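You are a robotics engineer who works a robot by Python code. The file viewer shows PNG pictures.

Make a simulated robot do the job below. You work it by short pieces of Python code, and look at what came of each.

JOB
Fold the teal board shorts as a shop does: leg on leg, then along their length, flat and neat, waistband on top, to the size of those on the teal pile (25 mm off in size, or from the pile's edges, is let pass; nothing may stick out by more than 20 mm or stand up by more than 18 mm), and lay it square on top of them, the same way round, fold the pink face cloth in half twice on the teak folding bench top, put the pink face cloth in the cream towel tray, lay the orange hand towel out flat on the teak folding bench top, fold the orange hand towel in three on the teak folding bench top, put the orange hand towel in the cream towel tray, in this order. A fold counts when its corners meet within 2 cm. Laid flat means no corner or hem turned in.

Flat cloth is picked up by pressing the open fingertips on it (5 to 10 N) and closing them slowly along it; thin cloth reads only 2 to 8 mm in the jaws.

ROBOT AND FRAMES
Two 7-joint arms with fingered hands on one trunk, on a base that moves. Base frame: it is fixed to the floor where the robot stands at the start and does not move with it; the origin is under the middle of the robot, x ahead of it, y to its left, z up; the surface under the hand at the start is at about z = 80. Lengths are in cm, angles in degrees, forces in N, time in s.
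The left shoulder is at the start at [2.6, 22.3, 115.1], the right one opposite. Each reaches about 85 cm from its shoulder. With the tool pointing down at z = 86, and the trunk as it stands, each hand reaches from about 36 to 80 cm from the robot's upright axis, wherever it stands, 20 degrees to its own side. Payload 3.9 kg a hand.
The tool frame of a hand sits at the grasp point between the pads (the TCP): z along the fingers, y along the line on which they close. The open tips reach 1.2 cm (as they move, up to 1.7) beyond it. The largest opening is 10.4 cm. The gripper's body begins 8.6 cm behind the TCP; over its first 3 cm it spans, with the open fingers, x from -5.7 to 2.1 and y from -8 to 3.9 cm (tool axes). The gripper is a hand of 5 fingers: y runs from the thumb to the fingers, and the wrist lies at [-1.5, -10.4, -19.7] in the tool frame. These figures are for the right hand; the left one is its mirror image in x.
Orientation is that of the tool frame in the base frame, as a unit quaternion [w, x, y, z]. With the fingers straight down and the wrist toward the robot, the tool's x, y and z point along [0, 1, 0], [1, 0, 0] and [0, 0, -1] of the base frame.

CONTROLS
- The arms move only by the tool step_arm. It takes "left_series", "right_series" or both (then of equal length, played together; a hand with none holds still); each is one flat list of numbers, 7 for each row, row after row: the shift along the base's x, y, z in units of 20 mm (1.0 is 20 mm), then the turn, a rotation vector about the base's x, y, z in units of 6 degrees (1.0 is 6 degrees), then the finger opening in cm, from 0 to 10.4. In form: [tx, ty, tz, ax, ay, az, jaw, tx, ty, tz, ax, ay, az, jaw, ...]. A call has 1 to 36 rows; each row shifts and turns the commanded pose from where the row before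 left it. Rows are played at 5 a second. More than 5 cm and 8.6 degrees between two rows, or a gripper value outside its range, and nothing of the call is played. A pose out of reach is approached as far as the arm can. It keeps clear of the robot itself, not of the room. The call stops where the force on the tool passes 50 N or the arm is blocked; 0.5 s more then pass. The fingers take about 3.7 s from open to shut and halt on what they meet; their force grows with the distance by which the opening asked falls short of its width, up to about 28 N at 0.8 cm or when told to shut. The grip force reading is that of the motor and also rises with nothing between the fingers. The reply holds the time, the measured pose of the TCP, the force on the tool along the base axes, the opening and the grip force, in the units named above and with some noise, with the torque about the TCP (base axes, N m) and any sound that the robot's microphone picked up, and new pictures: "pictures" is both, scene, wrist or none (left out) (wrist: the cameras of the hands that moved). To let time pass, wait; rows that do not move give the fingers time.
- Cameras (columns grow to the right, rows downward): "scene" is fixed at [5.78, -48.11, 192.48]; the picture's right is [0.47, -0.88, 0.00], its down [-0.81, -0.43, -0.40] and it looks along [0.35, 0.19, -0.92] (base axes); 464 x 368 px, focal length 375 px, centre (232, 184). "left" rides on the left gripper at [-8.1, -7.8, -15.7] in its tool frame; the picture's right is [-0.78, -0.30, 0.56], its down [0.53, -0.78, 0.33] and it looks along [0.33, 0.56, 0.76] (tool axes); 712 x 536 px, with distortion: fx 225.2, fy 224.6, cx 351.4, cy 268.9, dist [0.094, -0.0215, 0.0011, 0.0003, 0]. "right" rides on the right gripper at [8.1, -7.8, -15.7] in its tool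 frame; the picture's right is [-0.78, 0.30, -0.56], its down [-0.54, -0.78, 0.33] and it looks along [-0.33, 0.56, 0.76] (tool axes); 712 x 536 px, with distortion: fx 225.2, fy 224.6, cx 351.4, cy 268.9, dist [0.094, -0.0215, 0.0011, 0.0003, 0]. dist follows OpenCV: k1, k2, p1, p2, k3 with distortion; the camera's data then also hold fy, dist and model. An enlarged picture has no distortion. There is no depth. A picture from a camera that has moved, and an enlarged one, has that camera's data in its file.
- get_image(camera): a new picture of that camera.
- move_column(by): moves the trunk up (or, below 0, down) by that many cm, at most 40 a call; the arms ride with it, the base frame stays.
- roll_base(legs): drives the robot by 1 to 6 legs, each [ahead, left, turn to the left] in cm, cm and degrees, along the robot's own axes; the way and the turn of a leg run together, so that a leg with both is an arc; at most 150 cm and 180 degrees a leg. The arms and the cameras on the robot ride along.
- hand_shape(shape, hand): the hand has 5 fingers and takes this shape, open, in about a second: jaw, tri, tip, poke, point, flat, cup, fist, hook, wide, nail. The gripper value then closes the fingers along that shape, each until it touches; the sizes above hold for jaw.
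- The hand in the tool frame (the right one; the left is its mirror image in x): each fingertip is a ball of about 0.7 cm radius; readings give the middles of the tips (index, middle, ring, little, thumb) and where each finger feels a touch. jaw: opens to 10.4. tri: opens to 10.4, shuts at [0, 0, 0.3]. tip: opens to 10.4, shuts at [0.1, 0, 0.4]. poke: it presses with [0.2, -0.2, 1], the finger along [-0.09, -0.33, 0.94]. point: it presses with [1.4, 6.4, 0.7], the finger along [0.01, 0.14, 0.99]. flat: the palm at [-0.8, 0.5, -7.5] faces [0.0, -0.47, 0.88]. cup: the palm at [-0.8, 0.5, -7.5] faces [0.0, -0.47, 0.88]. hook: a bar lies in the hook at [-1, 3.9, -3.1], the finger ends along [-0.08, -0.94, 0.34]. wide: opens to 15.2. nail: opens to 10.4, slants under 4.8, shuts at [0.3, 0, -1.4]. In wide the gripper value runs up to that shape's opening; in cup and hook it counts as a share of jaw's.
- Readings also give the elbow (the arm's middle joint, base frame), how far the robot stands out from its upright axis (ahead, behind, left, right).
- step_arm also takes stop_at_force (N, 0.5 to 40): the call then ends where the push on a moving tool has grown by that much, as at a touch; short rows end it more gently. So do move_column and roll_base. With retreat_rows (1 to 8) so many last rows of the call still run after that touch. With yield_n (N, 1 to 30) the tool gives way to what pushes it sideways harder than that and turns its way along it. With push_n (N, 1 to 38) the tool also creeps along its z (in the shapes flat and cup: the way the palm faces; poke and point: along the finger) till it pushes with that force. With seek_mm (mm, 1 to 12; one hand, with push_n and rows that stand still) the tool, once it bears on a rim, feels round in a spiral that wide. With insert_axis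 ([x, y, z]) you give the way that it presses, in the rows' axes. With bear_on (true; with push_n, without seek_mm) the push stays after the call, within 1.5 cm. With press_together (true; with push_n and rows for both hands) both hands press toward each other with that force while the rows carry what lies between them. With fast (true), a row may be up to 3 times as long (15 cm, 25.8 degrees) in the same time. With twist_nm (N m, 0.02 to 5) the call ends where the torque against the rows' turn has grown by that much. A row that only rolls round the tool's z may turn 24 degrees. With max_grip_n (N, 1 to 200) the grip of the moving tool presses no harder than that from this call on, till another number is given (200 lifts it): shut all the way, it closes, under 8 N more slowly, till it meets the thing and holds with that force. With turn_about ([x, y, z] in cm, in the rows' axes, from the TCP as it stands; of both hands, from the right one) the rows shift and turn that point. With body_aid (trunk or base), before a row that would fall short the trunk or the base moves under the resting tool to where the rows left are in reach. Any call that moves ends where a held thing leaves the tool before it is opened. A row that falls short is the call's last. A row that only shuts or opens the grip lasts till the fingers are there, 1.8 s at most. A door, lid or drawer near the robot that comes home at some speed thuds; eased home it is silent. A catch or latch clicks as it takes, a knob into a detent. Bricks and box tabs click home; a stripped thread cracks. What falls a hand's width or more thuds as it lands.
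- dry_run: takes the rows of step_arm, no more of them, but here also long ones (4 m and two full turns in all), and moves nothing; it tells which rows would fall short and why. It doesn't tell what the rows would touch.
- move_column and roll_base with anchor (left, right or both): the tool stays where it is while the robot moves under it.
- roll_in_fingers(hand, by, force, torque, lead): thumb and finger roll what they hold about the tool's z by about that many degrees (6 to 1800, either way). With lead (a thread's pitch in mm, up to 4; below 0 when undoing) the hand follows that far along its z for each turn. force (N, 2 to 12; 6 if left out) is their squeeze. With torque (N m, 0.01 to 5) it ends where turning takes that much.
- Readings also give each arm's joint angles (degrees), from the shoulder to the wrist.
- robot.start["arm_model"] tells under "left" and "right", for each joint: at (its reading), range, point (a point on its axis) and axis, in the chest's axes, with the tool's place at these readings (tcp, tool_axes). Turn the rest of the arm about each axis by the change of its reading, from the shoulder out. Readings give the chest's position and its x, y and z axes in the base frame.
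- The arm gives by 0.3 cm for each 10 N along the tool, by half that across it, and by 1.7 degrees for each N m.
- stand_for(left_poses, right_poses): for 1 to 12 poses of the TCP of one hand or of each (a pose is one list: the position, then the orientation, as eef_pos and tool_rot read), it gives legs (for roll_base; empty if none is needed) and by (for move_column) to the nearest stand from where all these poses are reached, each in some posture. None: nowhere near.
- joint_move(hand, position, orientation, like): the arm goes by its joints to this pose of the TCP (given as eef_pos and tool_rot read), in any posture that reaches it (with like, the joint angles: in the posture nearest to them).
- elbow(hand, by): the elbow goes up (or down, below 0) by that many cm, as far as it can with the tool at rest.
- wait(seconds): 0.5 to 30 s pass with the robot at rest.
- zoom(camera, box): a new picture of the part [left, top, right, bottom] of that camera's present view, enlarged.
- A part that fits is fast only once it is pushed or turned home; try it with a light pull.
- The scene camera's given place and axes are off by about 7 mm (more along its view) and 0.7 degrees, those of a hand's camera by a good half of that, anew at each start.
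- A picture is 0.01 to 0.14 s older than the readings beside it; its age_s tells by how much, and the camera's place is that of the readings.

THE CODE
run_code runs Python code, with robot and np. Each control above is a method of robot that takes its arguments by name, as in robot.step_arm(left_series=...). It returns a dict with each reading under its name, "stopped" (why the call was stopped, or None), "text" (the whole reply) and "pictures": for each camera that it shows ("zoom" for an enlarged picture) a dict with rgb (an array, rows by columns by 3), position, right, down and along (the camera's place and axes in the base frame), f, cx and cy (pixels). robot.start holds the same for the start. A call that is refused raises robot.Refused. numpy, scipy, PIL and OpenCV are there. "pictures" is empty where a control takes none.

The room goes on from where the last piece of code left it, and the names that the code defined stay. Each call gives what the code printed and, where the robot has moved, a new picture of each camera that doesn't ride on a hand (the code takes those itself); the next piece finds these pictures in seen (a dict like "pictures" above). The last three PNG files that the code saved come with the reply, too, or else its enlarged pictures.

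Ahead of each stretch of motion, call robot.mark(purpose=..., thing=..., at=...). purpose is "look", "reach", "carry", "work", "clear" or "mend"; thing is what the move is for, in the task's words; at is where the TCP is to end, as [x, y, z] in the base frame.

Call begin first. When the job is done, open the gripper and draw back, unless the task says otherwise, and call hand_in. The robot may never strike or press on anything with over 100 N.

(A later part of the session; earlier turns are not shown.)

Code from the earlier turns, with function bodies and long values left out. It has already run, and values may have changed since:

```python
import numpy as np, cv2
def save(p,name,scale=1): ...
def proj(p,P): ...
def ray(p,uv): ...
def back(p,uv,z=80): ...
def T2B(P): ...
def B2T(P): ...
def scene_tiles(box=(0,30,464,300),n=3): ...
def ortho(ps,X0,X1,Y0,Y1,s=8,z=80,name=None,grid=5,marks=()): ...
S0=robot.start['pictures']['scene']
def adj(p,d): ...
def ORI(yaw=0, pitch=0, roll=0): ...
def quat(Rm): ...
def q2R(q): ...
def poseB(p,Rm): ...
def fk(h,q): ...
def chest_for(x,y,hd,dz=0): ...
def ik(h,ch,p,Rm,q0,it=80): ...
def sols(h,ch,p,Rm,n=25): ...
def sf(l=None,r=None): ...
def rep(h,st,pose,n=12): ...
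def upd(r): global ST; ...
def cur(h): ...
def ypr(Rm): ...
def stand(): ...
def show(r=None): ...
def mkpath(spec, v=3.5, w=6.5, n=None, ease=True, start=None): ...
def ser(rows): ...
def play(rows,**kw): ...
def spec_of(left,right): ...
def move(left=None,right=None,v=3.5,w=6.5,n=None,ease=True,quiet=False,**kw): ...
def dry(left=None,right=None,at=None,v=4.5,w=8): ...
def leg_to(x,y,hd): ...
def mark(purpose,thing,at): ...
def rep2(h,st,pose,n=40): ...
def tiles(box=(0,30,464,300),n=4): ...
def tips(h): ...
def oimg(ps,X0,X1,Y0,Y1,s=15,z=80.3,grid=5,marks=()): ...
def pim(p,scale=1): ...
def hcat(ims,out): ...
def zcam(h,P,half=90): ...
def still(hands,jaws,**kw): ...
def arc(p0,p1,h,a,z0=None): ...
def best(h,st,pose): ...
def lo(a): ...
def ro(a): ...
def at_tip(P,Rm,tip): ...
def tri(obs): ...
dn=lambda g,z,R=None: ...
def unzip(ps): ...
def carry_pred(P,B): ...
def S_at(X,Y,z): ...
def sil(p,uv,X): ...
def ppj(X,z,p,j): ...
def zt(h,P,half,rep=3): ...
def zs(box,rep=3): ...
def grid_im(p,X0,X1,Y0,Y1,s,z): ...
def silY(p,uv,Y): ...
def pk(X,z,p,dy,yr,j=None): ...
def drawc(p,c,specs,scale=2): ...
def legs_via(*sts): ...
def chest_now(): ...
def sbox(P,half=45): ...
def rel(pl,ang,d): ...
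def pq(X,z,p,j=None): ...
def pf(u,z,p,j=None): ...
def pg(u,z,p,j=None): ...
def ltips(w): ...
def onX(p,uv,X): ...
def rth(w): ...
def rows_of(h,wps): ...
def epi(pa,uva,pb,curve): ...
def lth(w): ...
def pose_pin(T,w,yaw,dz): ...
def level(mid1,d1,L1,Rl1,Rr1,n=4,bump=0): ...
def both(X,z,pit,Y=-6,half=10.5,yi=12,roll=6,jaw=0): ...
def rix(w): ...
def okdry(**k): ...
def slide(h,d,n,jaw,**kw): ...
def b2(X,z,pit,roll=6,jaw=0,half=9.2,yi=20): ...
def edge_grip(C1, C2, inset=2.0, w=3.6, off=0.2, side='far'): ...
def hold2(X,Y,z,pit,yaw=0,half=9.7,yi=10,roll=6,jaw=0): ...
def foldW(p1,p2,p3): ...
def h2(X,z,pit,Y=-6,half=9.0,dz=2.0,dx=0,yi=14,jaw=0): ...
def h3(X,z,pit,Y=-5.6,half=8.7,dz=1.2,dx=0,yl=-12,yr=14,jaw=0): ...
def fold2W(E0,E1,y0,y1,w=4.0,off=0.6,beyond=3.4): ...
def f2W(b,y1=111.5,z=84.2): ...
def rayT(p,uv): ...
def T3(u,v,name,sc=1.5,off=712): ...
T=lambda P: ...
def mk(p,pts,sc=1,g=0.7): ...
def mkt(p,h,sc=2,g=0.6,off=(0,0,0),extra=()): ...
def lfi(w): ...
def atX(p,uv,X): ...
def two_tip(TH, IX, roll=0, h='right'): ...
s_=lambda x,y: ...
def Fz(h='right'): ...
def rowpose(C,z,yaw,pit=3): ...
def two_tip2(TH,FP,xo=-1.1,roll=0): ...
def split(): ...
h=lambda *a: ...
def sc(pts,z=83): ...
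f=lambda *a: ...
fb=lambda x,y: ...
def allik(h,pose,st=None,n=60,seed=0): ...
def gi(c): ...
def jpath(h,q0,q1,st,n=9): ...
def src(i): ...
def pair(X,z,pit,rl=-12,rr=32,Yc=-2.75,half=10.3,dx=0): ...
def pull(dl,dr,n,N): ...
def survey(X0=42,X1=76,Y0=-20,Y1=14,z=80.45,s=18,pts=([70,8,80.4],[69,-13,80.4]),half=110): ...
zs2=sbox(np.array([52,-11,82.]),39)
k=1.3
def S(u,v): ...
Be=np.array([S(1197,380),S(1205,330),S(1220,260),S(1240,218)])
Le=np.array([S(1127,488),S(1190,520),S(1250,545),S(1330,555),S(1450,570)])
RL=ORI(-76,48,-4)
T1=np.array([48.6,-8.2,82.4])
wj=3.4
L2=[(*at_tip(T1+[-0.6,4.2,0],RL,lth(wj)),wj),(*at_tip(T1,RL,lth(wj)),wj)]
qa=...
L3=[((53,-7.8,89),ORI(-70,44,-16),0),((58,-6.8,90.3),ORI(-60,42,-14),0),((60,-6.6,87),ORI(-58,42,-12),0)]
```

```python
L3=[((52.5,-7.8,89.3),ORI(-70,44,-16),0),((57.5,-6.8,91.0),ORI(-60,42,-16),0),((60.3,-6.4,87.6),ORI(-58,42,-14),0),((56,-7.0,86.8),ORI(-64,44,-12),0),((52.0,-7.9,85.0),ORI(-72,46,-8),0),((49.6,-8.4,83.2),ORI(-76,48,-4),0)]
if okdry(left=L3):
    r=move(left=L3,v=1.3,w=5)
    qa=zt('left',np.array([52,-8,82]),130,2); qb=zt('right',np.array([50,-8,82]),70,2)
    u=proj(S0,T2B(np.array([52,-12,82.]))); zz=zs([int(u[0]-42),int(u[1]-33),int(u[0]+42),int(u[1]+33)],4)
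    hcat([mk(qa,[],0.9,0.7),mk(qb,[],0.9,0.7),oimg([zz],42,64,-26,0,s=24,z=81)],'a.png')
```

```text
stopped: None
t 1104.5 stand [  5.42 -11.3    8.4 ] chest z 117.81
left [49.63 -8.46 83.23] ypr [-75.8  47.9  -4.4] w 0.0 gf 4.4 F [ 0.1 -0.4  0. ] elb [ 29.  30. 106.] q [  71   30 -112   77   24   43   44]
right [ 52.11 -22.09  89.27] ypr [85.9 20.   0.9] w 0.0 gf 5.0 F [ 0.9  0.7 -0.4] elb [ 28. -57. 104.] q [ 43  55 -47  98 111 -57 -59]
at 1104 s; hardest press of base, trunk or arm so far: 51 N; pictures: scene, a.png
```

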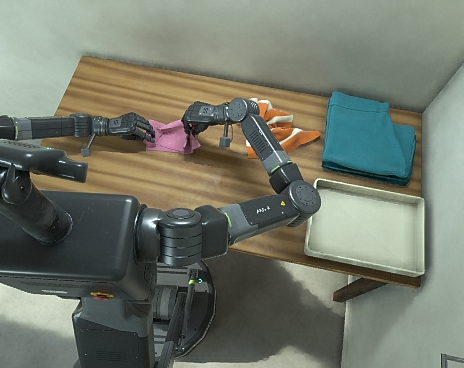

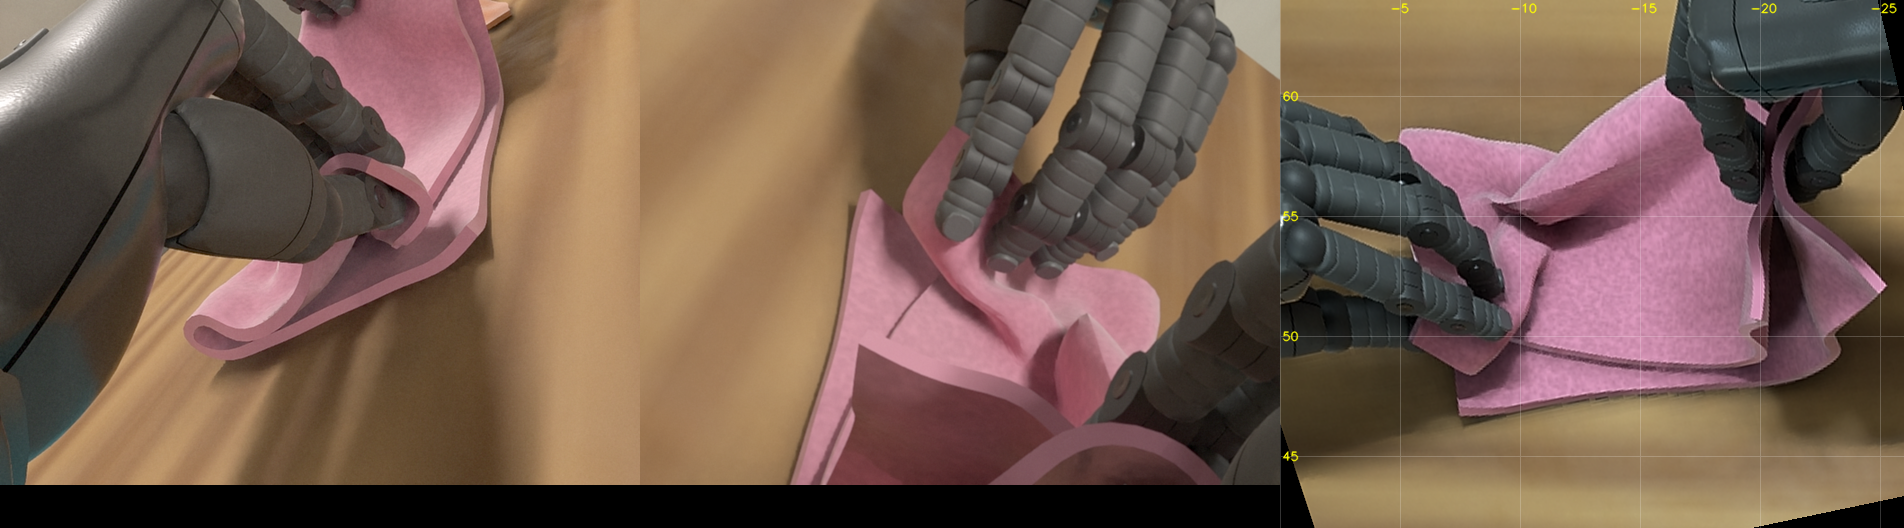

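```python
L3=[((51.3,-8.6,86.3),ORI(-74,46,-10),0),((51.5,-8.0,86.6),ORI(-74,46,-10),0),((50.0,-7.9,84.8),ORI(-75,47,-7),0),((49.2,-7.9,83.1),ORI(-76,48,-4),0)]
R3=[((52,-25,87.6),ORI(86,29,1),0),((51.8,-27.3,84.8),ORI(86,36,1),0),((51.8,-27.4,84.3),ORI(86,36,1),0),((51.8,-27.4,84.2),ORI(86,36,1),0)]
if okdry(left=L3,right=R3):
    r=move(left=L3,right=R3,v=1.0,w=4)
    qa=zt('left',np.array([52,-12,82]),130,2); qb=zt('right',np.array([50,-16,82]),130,2)
    u=proj(S0,T2B(np.array([52,-16,82.]))); zz=zs([int(u[0]-45),int(u[1]-35),int(u[0]+45),int(u[1]+35)],4)
    hcat([mk(qa,[],0.8,0.7),mk(qb,[],0.8,0.7),oimg([zz],42,64,-33,-1,s=23,z=81)],'a.png')
```

```text
stopped: None
t 1108.1 stand [  5.42 -11.3    8.4 ] chest z 117.85
left [49.19 -7.86 83.04] ypr [-76.4  48.   -3.5] w 0.0 gf 4.7 F [-0.3 -1.   0.6] elb [ 28.  30. 106.] q [  70   31 -111   78   22   43   44]
right [ 51.74 -27.29  84.23] ypr [85.7 35.7  1.2] w 0.0 gf 5.2 F [ 0.8  1.3 -0.3] elb [ 24. -57. 100.] q [ 26  54 -36  84 133 -62 -90]
at 1108 s; hardest press of base, trunk or arm so far: 51 N; pictures: scene, a.png
```

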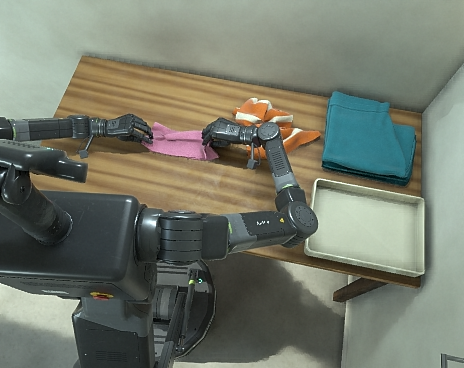

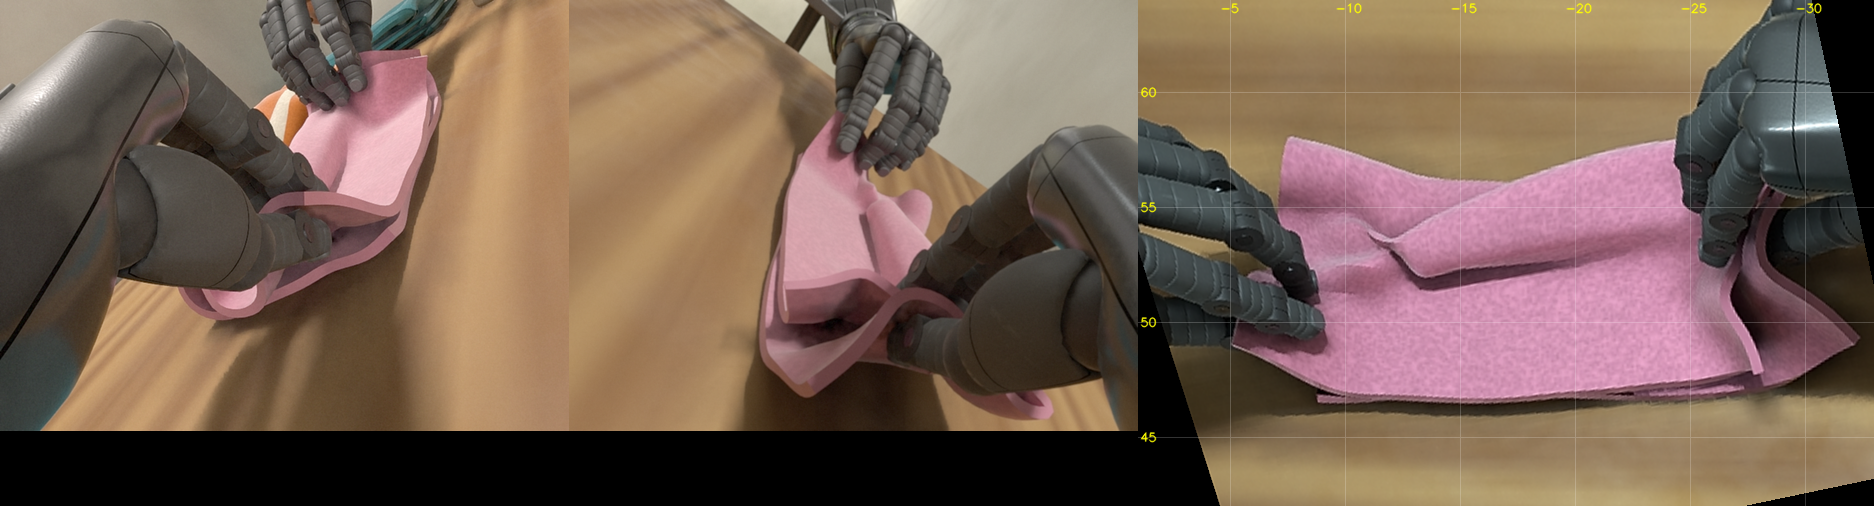

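```python
mark('mend','pink face cloth: take the upper layer alone at the right end',(49.5,-26,83.5))
th=tips('right')[4]; print(th)
RR=ORI(86,36,1)
R3=[(*at_tip(th+[0,-0.3,-0.3],RR,rth(3.4)),3.4)]
r=move(right=R3,n=7,ease=False,quiet=True)
R3=[(*at_tip(th+[-0.5,-3,-0.6],ORI(84,34,1),rth(3.6)),3.6),(*at_tip(th+[-1.5,-5.6,0.6],ORI(80,32,1),rth(3.6)),3.6)]
if okdry(right=R3):
    r=move(right=R3,v=1.1)
    qa=zt('left',np.array([51,-27,82]),55,2); qb=zt('right',np.array([51,-28,82]),130,2); z1=sbox(np.array([52,-24,82.]),39)
    hcat([mk(qa,[],1,0.7),mk(qb,[],1,0.7),mk(z1,[],1)],'a.png')
```

```text
[ 51.71 -27.85  83.23]
stopped: None
t 1111.8 stand [  5.42 -11.3    8.4 ] chest z 117.77
left [49.16 -7.88 83.07] ypr [-76.4  48.   -3.5] w 0.0 gf 4.8 F [-0.3 -0.4  0.3] elb [ 28.  30. 106.] q [  70   32 -111   78   22   43   44]
right [ 50.59 -31.39  85.43] ypr [80.  32.4  1.1] w 3.55 gf 0.0 F [ 1.   0.6 -0.3] elb [ 21. -61. 103.] q [ 20  64 -32  91 137 -56 -89]
at 1112 s; hardest press of base, trunk or arm so far: 51 N; pictures: scene, a.png
```

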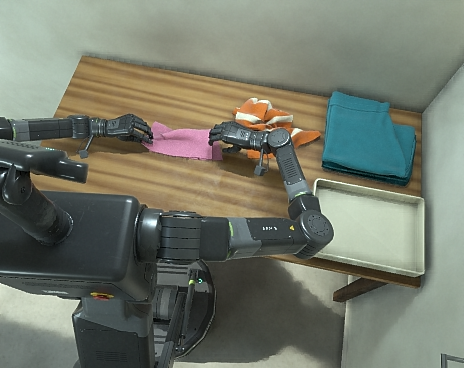

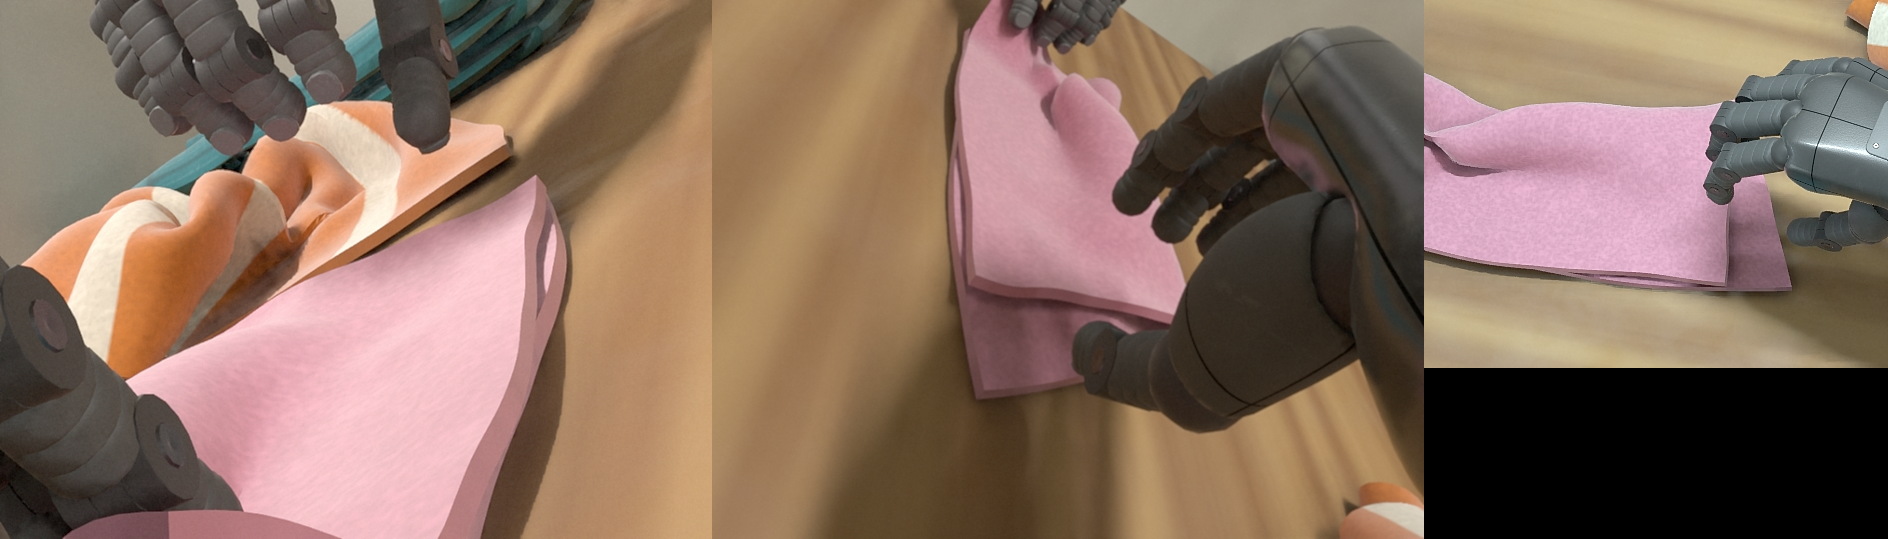

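```python
AL,e=tri([(qb,(261,281)),(z1,(302,283))]); print('AL',AL,e,tri([(qb,(261,281)),(qa,(536,180))]))
AR,e=tri([(qb,(266,393)),(z1,(367,289))]); print('AR',AR,e)
Ae=np.array([(302,283),(303,240),(303,200)],float)
for uv in ((300,289),(350,296),(400,305)): print(epi(qb,uv,z1,Ae))
Ae=np.array([(536,178),(470,210),(410,243),(330,272),(270,300),(130,378)],float)
for uv in ((300,284),(350,290),(400,300),(460,313)): print('l',epi(qb,uv,qa,Ae))
print(tips('right').round(2))
```

```text
AL [ 47.39 -30.19  82.07] [1.1, 0.5] (array([ 47.36, -29.75,  81.52]), [8.4, 10.8])
AR [ 48.01 -33.72  81.52] [1.8, 0.8]
(array([ 48.76, -29.9 ,  82.11]), [0.6, 0.3], array([303., 260.]))
(array([ 50.6 , -29.53,  82.33]), [0.4, 0.3], array([303., 229.]))
(array([ 52.49, -29.19,  82.53]), [4.9, 3.2], array([303., 200.]))
l (array([ 49.04, -29.13,  81.66]), [0.3, 0.4], array([461., 215.]))
l (array([ 51.05, -28.62,  81.86]), [0.2, 0.3], array([385., 252.]))
l (array([ 53.1 , -28.45,  82.2 ]), [0.1, 0.2], array([311., 281.]))
l (array([ 56.13, -27.94,  82.4 ]), [0.3, 0.4], array([211., 333.]))
[[ 50.4  -28.99  86.5 ]
 [ 52.08 -29.43  86.31]
 [ 53.73 -29.86  86.75]
 [ 55.22 -30.52  87.86]
 [ 50.2  -33.38  83.8 ]]
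at 1112 s; hardest press of base, trunk or arm so far: 51 N; pictures: none, as the robot has not moved
```

```python
FG=np.array([50.5,-26.2,82.25]); yw=80
g0=at_tip(FG+[0,-0.8,1.8],ORI(yw,14,2),lfi(3.9)); g=at_tip(FG,ORI(yw,9,2),lfi(3.9))
if okdry(right=[(*g0,3.9),(*g,3.9)]):
    r=move(right=[(*g0,3.9),(*g,3.9)],v=1.1,w=5,max_grip_n=1,quiet=True); print(tips('right').round(2))
    qb0=zt('right',np.array([50,-29,82]),110,1)
    W=[(*at_tip(FG+[0,0,dz],ORI(yw,p_,2),lfi(w_)),j_) for p_,w_,j_,dz in [(11,3.0,3.0,0),(15,2.0,2.0,0),(22,1.2,1.2,0.05),(30,0.4,0.3,0.15),(32,0.3,0,0.2)]]
    move(right=W,n=11,ease=False,max_grip_n=6,quiet=True); r=still(['right'],[0,0]); show(r); print(tips('right').round(2))
    qa=zt('left',np.array([51,-27,82]),55,2); qb=zt('right',np.array([50,-28,82]),110,2); z1=sbox(np.array([52,-22,82.]),39)
    hcat([mk(qb0,[],0.66,0.7),mk(qb,[],0.66,0.7),mk(qa,[],0.66,0.7),mk(z1,[],1)],'a.png')
```

```text
[[ 49.93 -26.2   82.23]
 [ 51.69 -26.53  82.13]
 [ 53.34 -26.73  82.51]
 [ 54.78 -27.04  83.66]
 [ 49.7  -31.51  81.43]]
stopped: None
t 1116.9 stand [  5.42 -11.3    8.4 ] chest z 117.84
left [49.18 -7.86 83.06] ypr [-76.4  48.   -3.5] w 0.0 gf 5.1 F [-0.2 -0.5  0.2] elb [ 28.  30. 106.] q [  70   31 -111   78   22   43   44]
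right [ 50.33 -27.09  82.33] ypr [79.9 32.1  2. ] w 0.64 gf 5.3 F [ 0.8  0.4 -0.4] elb [ 22. -59. 100.] q [ 21  57 -36  91 130 -52 -86]
[[ 49.91 -25.98  82.5 ]
 [ 51.57 -26.36  82.57]
 [ 53.12 -27.07  82.52]
 [ 54.54 -27.82  83.6 ]
 [ 50.24 -27.56  81.82]]
at 1117 s; hardest press of base, trunk or arm so far: 51 N; pictures: scene, a.png
```

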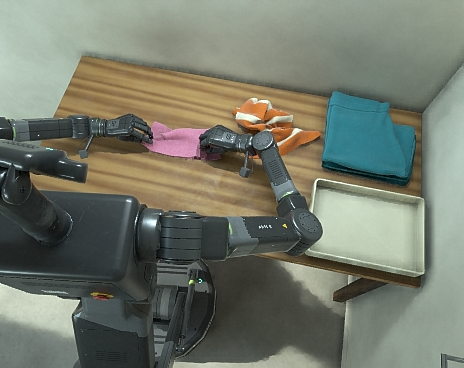

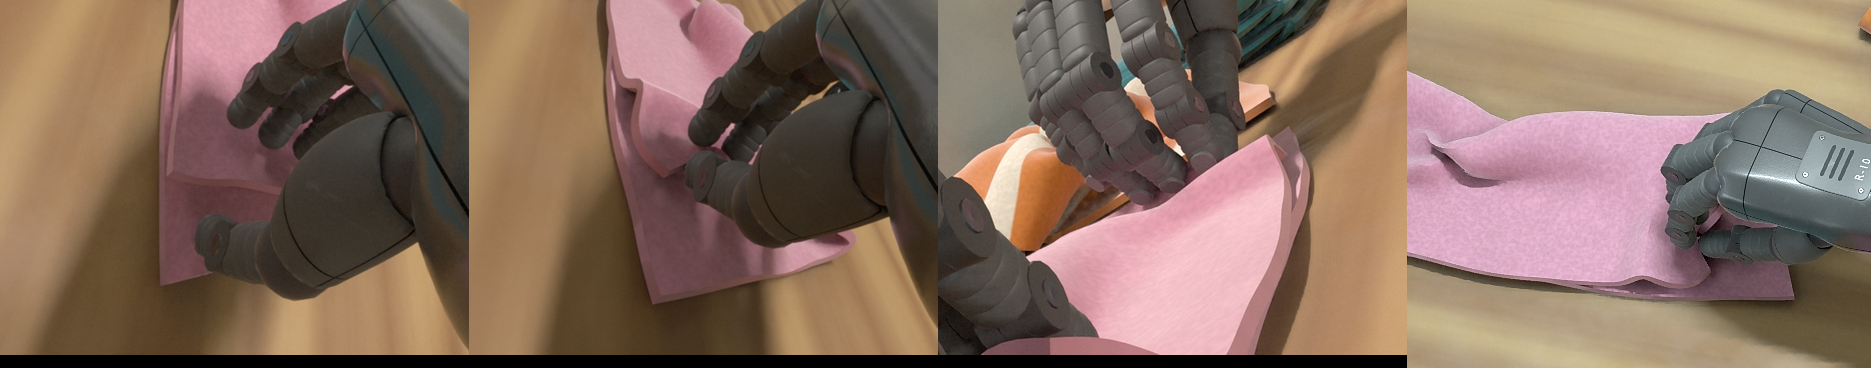

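```python
qb=zt('right',np.array([50,-27,82]),60,3); qa=zt('left',np.array([50,-27,82]),30,3)
hcat([mk(qb,[],1.3,0.55),mk(qa,[],1.3,0.55)],'a.png')
```

```text
at 1117 s; hardest press of base, trunk or arm so far: 51 N; pictures: a.png
```

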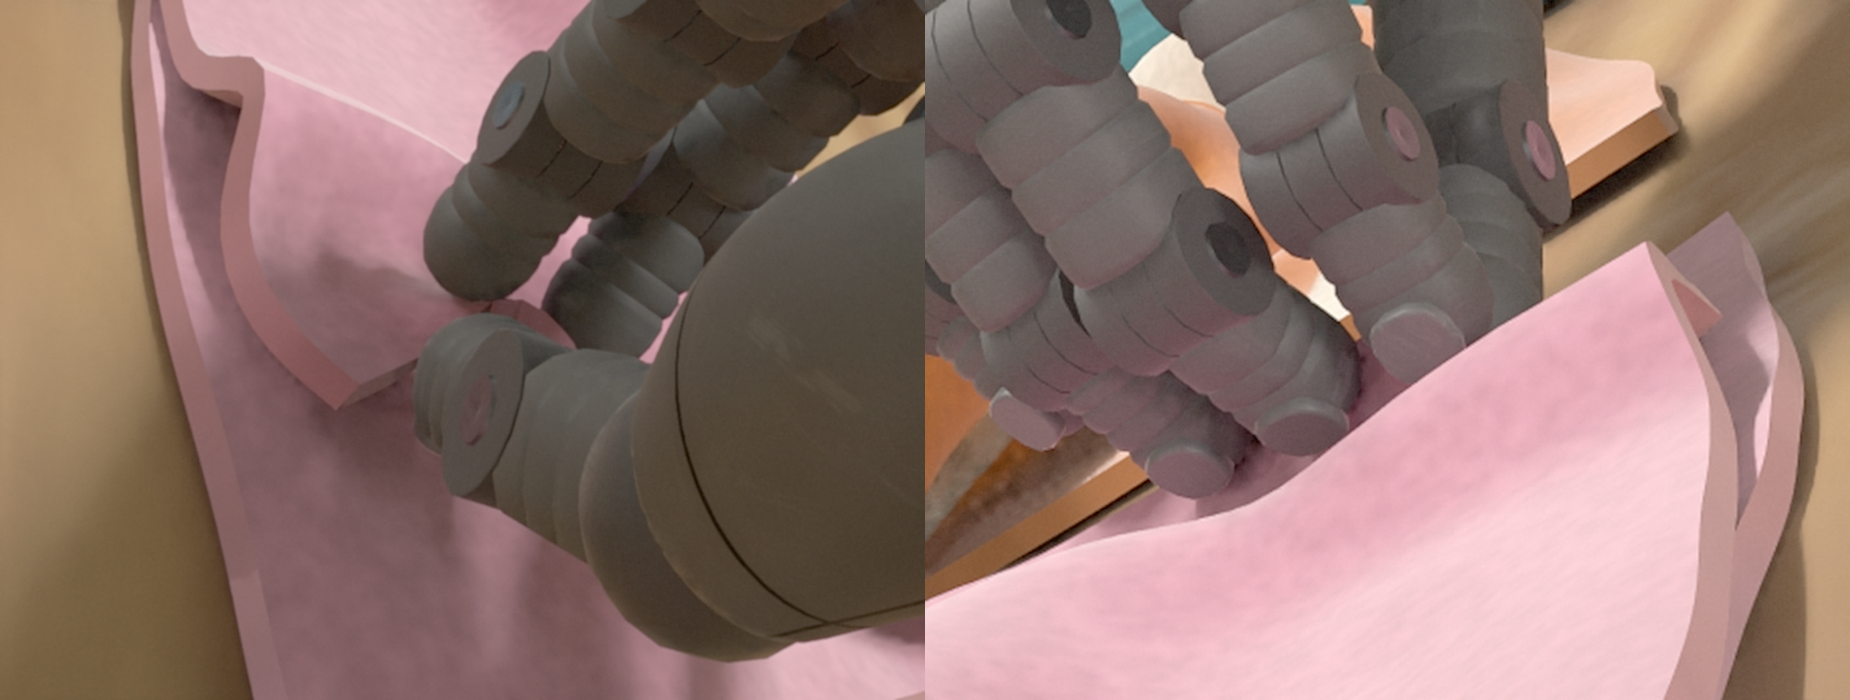

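```python
L3=[((50.2,-8.3,85.3),ORI(-76,46,-8),0),((51.2,-9.8,86.3),ORI(-76,46,-10),0)]
R3=[((51.3,-28.4,85.0),ORI(82,34,5),0),((52.6,-31.0,86.2),ORI(84,38,8),0)]
if okdry(left=L3,right=R3):
    r=move(left=L3,right=R3,v=0.9,w=4)
    qa=zt('left',np.array([52,-16,82]),130,2); qb=zt('right',np.array([50,-24,82]),150,2)
    u=proj(S0,T2B(np.array([52,-20,82.]))); zz=zs([int(u[0]-50),int(u[1]-39),int(u[0]+50),int(u[1]+39)],4)
    hcat([mk(qa,[],0.8,0.7),mk(qb,[],0.8,0.7),oimg([zz],42,64,-36,-3,s=23,z=80.7)],'a.png')
```

```text
stopped: None
t 1119.1 stand [  5.42 -11.3    8.4 ] chest z 117.84
left [51.2  -9.84 86.26] ypr [-75.9  46.   -9.7] w 0.0 gf 5.4 F [-0.1 -0.5  0.2] elb [ 31.  28. 109.] q [  77   26 -114   73   21   46   55]
right [ 52.59 -31.03  86.18] ypr [84.2 38.1  7.8] w 0.64 gf 5.7 F [ 0.8  1.1 -0.2] elb [ 25. -57. 101.] q [ 30  54 -34  74 136 -75 -89]
at 1119 s; hardest press of base, trunk or arm so far: 51 N; pictures: scene, a.png
```

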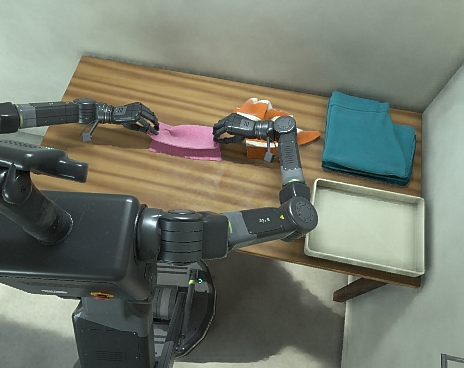

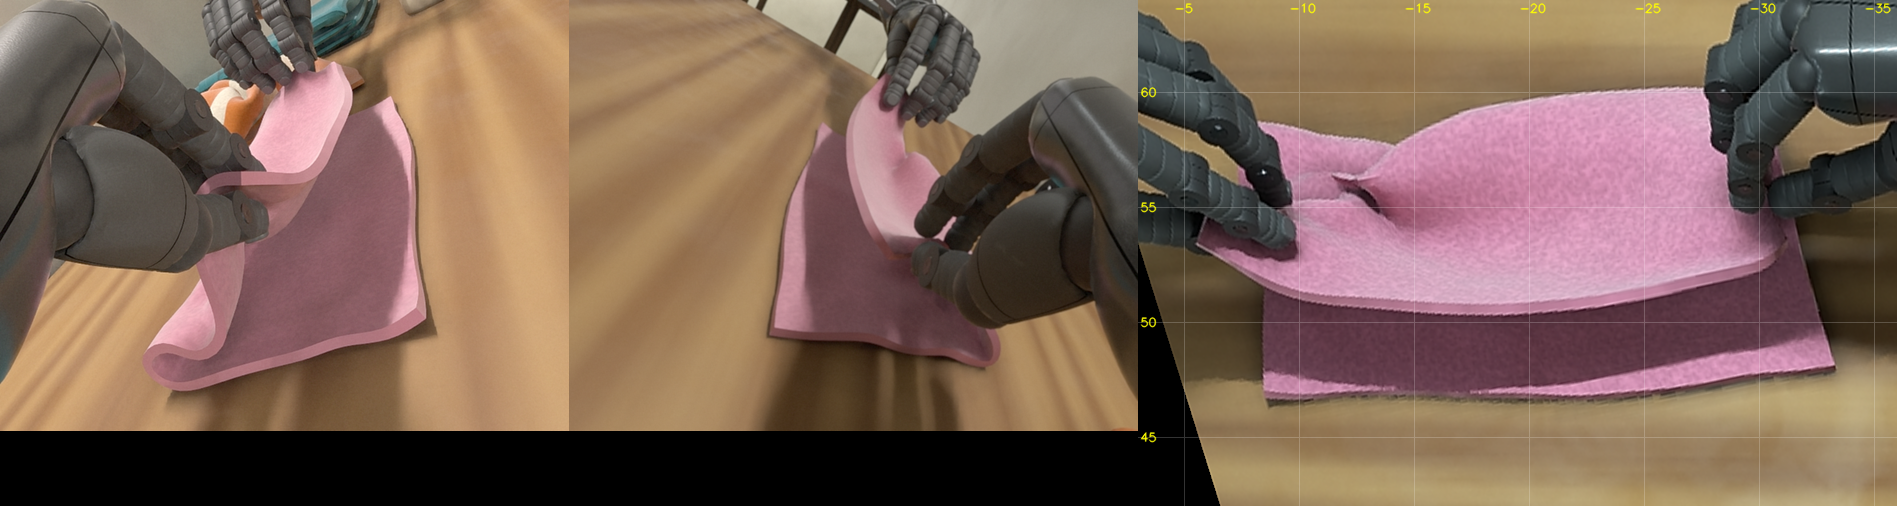

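```python
L3=[((49.8,-10.1,84.6),ORI(-76,48,-6),0),((48.9,-10.2,82.7),ORI(-76,48,-2),0)]
R3=[((51.3,-31.1,84.4),ORI(85,38,4),0),((50.6,-31.1,82.6),ORI(86,38,1),0)]
if okdry(left=L3,right=R3):
    r=move(left=L3,right=R3,v=0.8,w=4)
    qa=zt('left',np.array([52,-14,82]),130,2); qb=zt('right',np.array([50,-26,82]),150,2)
    u=proj(S0,T2B(np.array([52,-20,82.]))); zz=zs([int(u[0]-50),int(u[1]-39),int(u[0]+50),int(u[1]+39)],4)
    hcat([mk(qa,[],0.8,0.7),mk(qb,[],0.8,0.7),oimg([zz],42,64,-36,-3,s=23,z=81)],'a.png')
```

```text
stopped: None
t 1120.9 stand [  5.42 -11.3    8.4 ] chest z 117.77
left [ 48.87 -10.19  82.69] ypr [-76.1  48.   -2. ] w 0.0 gf 5.1 F [-0.2 -0.6  0.1] elb [ 28.  29. 105.] q [  68   30 -109   80   24   38   40]
right [ 50.63 -31.06  82.64] ypr [86.2 38.1  1.2] w 0.64 gf 5.9 F [ 1.   1.1 -0.3] elb [ 23. -58. 100.] q [ 22  55 -32  78 138 -69 -98]
at 1121 s; hardest press of base, trunk or arm so far: 51 N; pictures: scene, a.png
```

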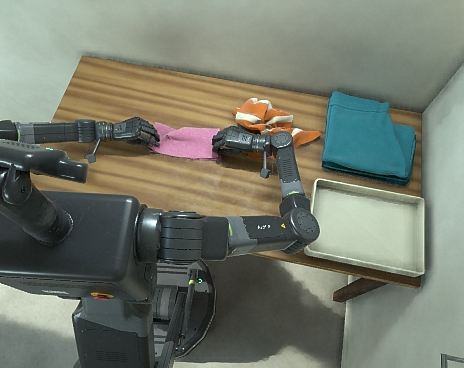

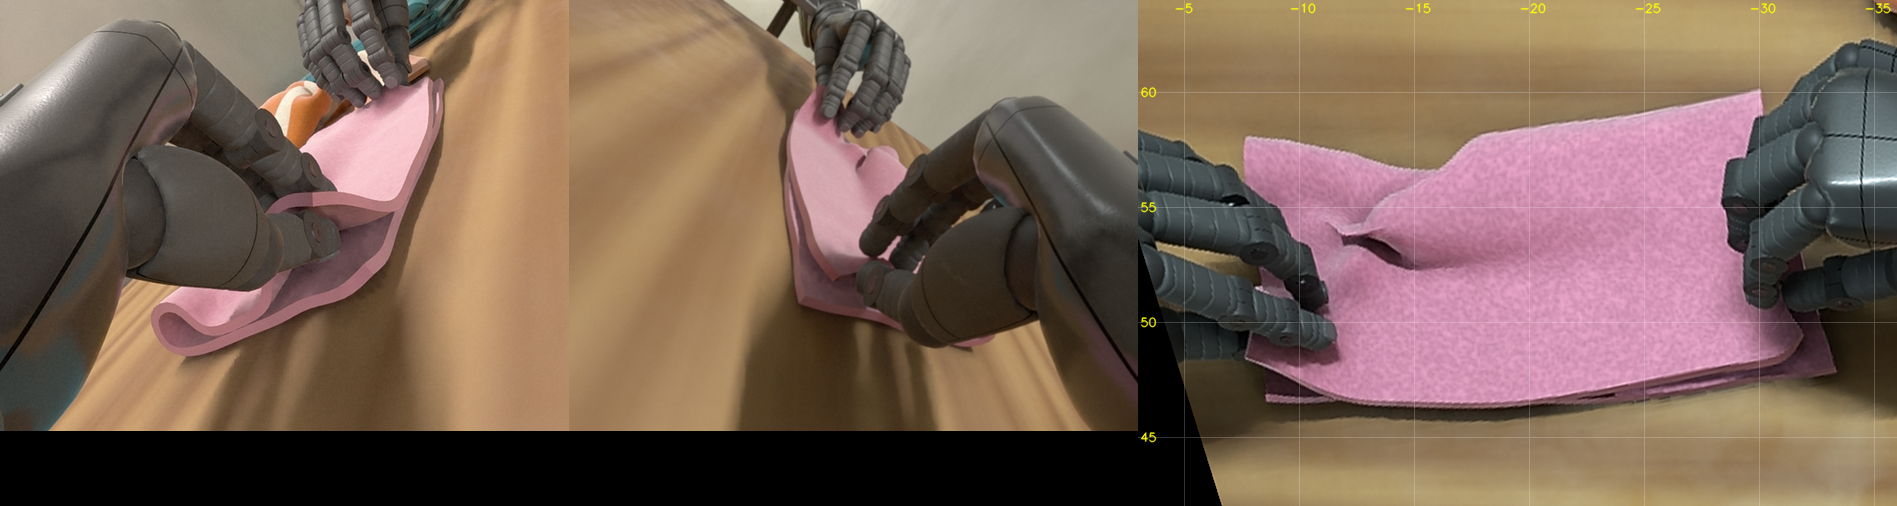

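```python
move(right=[((50.1,-31.15,82.5),None,0)],n=2,quiet=True)
tl=tips('left')[4]; tr=tips('right')[4]; print(tl,tr)
mark('clear','pink face cloth',(47,-2,88))
RL=ORI(-76,46,-2); RR=ORI(86,36,1)
move(left=[(*at_tip(tl,RL,lth(3.0)),3.0)],right=[(*at_tip(tr,RR,rth(3.0)),3.0)],n=6,ease=False,quiet=True)
L3=[(*at_tip(tl+[-0.3,2.2,-0.1],RL,lth(3.2)),3.2),(*at_tip(tl+[-0.8,4.8,0.1],RL,lth(3.2)),3.2),((46,-2,87.5),ORI(-70,34,-2),3.2)]
R3=[(*at_tip(tr+[-0.3,-1.3,0.2],RR,rth(3.2)),3.2),(*at_tip(tr+[-1.2,-2.5,1.6],RR,rth(3.2)),3.2),((42,-36,88),ORI(56,32,2),3.2)]
if okdry(left=L3,right=R3):
    r=move(left=L3,right=R3,v=1.4)
    qa=zt('left',np.array([51,-11,82]),90,2); qb=zt('right',np.array([51,-28,82]),110,2)
    u=proj(S0,T2B(np.array([52,-20,82.]))); zz=zs([int(u[0]-50),int(u[1]-39),int(u[0]+50),int(u[1]+39)],4)
    hcat([mk(qa,[],0.8,0.7),mk(qb,[],0.8,0.7),oimg([zz],42,64,-36,-3,s=23,z=81)],'a.png')
```

```text
[48.75 -9.88 81.6 ] [ 50.11 -31.65  81.99]
stopped: None
t 1126.8 stand [  5.42 -11.3    8.4 ] chest z 117.79
left [46.   -2.06 87.51] ypr [-69.9  34.   -1.8] w 3.23 gf 0.1 F [ 0.2 -0.7  0.1] elb [ 25.  37. 114.] q [  86   46 -119  103   21   20   50]
right [ 41.91 -35.98  88.09] ypr [56.  31.8  2.1] w 3.26 gf 0.1 F [ 1.1  1.1 -0.4] elb [  6. -64. 108.] q [-49  65  26 120 136 -31 -82]
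at 1127 s; hardest press of base, trunk or arm so far: 51 N; pictures: scene, a.png
```

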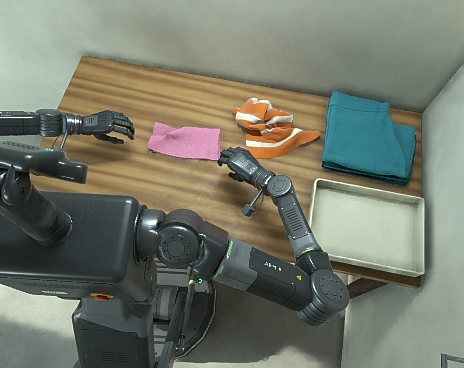

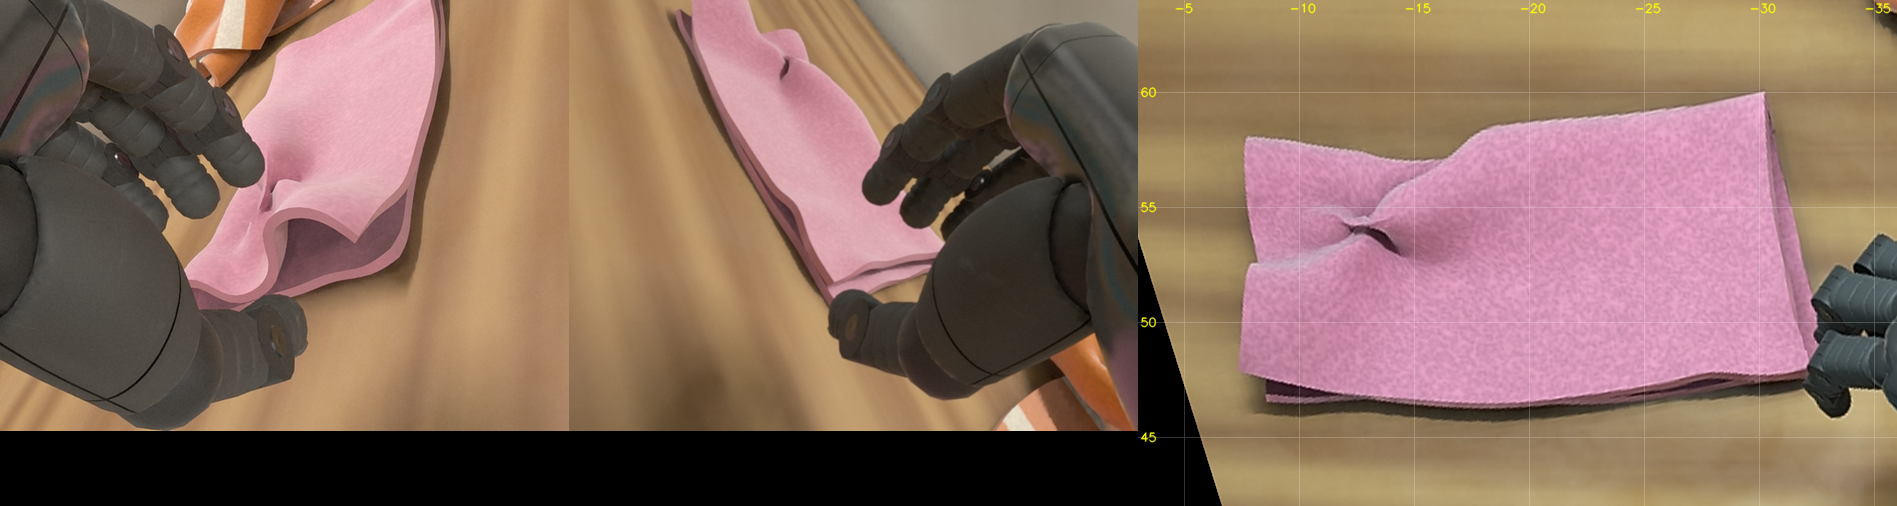

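```python
qa=zt('left',np.array([53,-8,82]),62,3)
def atY(p,uv,Y):
    o=B2T(np.asarray(p['position'])); d=B2T(ray(p,uv)[0]); return o+d*(Y-o[1])/d[1]
im=mk(qa,[((x,-8.0,z),'blue') for x in range(46,60,2) for z in (80,81,82,83,84)],1.5,0.6)
qb=zt('right',np.array([54,-9,82]),35,3)
hcat([im,mk(qb,[],1,0.6)],'a.png')
```

```text
at 1127 s; hardest press of base, trunk or arm so far: 51 N; pictures: a.png
```

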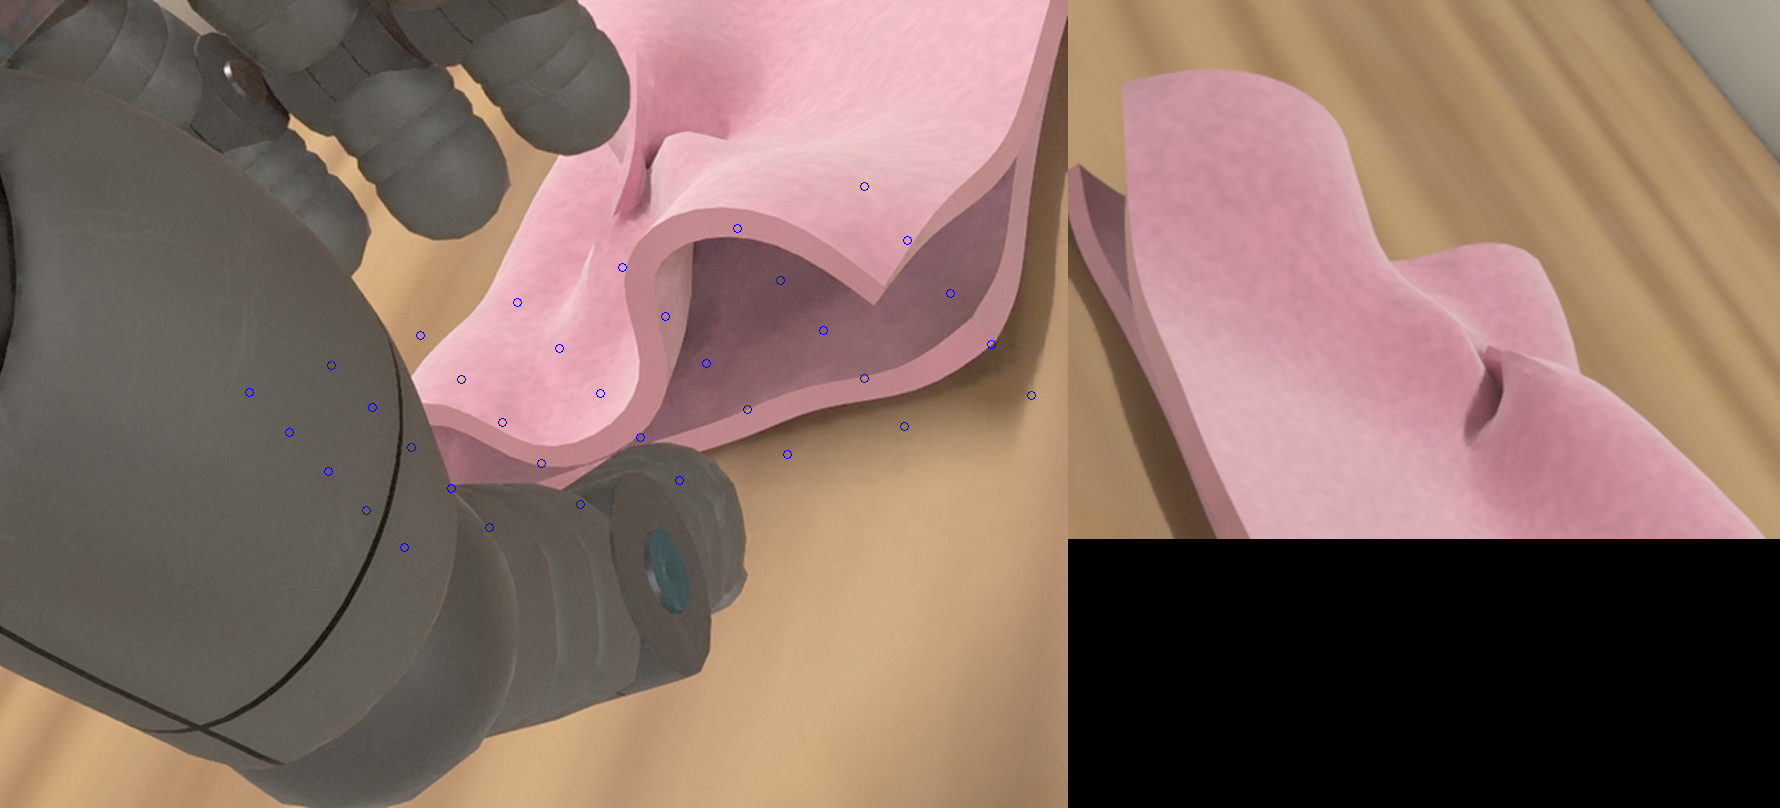

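```python
def span(T,F,h='left',roll=0):
    T=np.array(T,float);F=np.array(F,float); d=F-T; L=np.linalg.norm(d); w=L-1.49
    yaw=np.degrees(np.arctan2(d[1],d[0])); pit=np.degrees(np.arcsin(d[2]/L))+np.degrees(0.09/L)
    Rm=ORI(yaw,pit,roll); return (T-Rm@lth(w),Rm,w)
Y=-9.7
W0=span((47.9,Y,87.0),(55.1,Y+0.2,85.6)); W1=span((47.9,Y,84.7),(55.1,Y+0.2,82.9)); W2=span((48.5,Y,81.45),(55.9,Y+0.2,82.5)); W3=span((48.5,Y,81.4),(58.6,Y+0.2,82.25))
print([ (w[0].round(1),ypr(w[1]).round(0),round(w[2],1)) for w in (W0,W1,W2,W3)])
Rr=[((41,-31,88),ORI(52,36,2),3.2)]
print(okdry(left=[((48,-5,89),ORI(-35,10,-1),4.5),W0,W1,W2,W3]))
```

```text
[(array([51.6, -9.6, 86.6]), array([  2., -10.,   0.]), np.float64(5.8)), (array([51.6, -9.6, 84.1]), array([  2., -13.,   0.]), np.float64(5.9)), (array([52.2, -9.6, 82.3]), array([2., 9., 0.]), np.float64(6.0)), (array([53.6, -9.6, 82.2]), array([1., 5., 0.]), np.float64(8.6))]
True
at 1127 s; hardest press of base, trunk or arm so far: 51 N; pictures: scene
```

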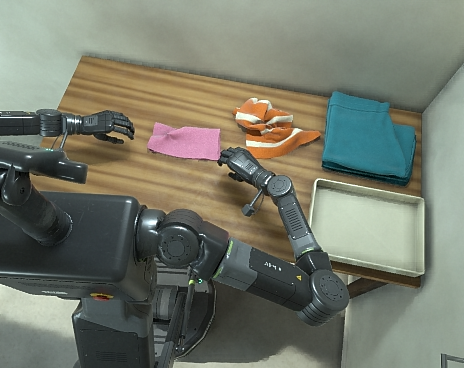

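```python
mark('mend','pink face cloth: smooth the ruck into the crease',W3[0])
r=move(left=[((48,-5,89),ORI(-35,10,-1),4.5),W0],v=2.4,w=7.5,max_grip_n=1,quiet=True)
r=move(left=[W1,W2],v=1.0,w=4)
print(tips('left').round(2))
def look3(Pl,Pr,Ps,hl=110,hr=45,out='a.png'):
    global qa,qb,z1
    qa=zt('left',np.array(Pl,float),hl,2); qb=zt('right',np.array(Pr,float),hr,2); z1=sbox(np.array(Ps,float),39)
    hcat([mk(qa,[],1,0.7),mk(qb,[],1,0.7),mk(z1,[],1)],out)
look3((52,-10,82),(52,-10,82),(52,-14,82))
```

```text
stopped: None
t 1132.2 stand [  5.42 -11.3    8.4 ] chest z 117.91
left [52.2  -9.7  82.36] ypr [1.6 9.  0.1] w 5.79 gf 0.1 F [-0.3  0.1  0.9] elb [ 35.  20. 111.] q [  82   10 -112  101   27  -75  104]
right [ 41.92 -35.99  88.08] ypr [55.8 31.9  2.1] w 3.26 gf 0.1 F [ 1.2  1.  -0.2] elb [  6. -64. 108.] q [-49  65  26 120 136 -30 -82]
[[ 55.82 -10.22  82.59]
 [ 55.84  -8.46  82.48]
 [ 55.78  -6.87  82.96]
 [ 55.79  -5.35  84.21]
 [ 48.49  -9.66  81.46]]
at 1132 s; hardest press of base, trunk or arm so far: 51 N; pictures: scene, a.png
```

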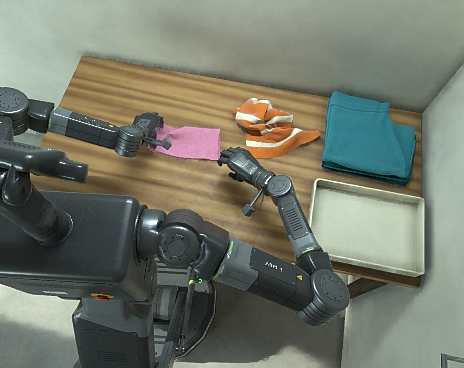

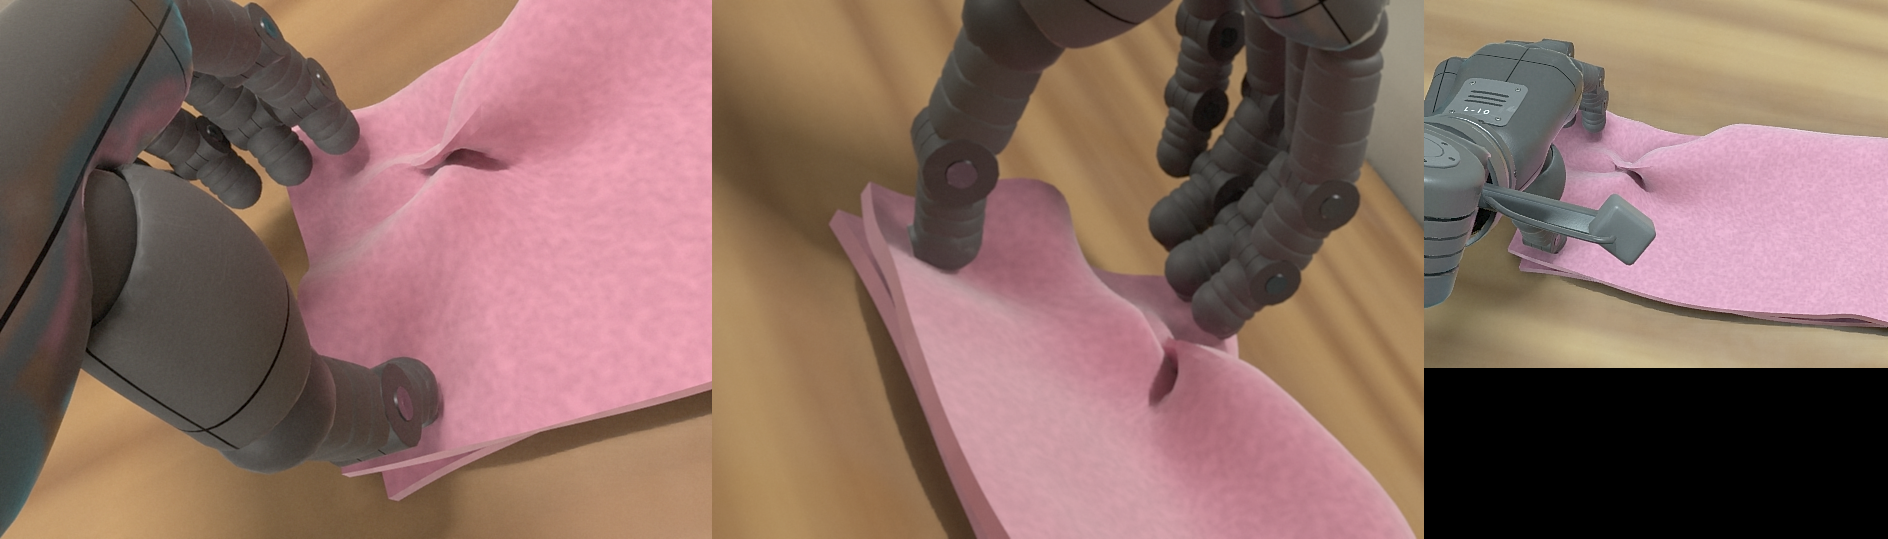

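```python
W2b=span((48.5,Y,81.35),(55.7,Y+0.2,81.95)); W3=span((48.5,Y,81.33),(58.3,Y+0.2,81.85))
r=move(left=[W2b],n=2,quiet=True)
r=move(left=[W3],n=8,ease=False,quiet=True); r=still(['left'],[W3[2]]); show(r)
print(tips('left').round(2))
look3((53,-10,82),(53,-10,82),(52,-14,82))
```

```text
stopped: None
t 1135.4 stand [  5.42 -11.3    8.4 ] chest z 117.83
left [53.43 -9.52 81.89] ypr [ 1.3  3.3 -0.1] w 8.58 gf 0.6 F [-0.6 -0.7  2.3] elb [ 36.  20. 112.] q [  83   10 -110   96   35  -70   98]
right [ 41.91 -35.99  88.09] ypr [55.8 31.9  2.1] w 3.26 gf 0.0 F [ 1.   0.7 -0.5] elb [  6. -64. 108.] q [-49  65  26 120 136 -30 -82]
[[ 58.28 -10.02  81.81]
 [ 58.36  -8.29  81.7 ]
 [ 58.09  -6.57  82.17]
 [ 57.9   -5.04  83.58]
 [ 48.1   -9.63  81.26]]
at 1135 s; hardest press of base, trunk or arm so far: 51 N; pictures: scene, a.png
```

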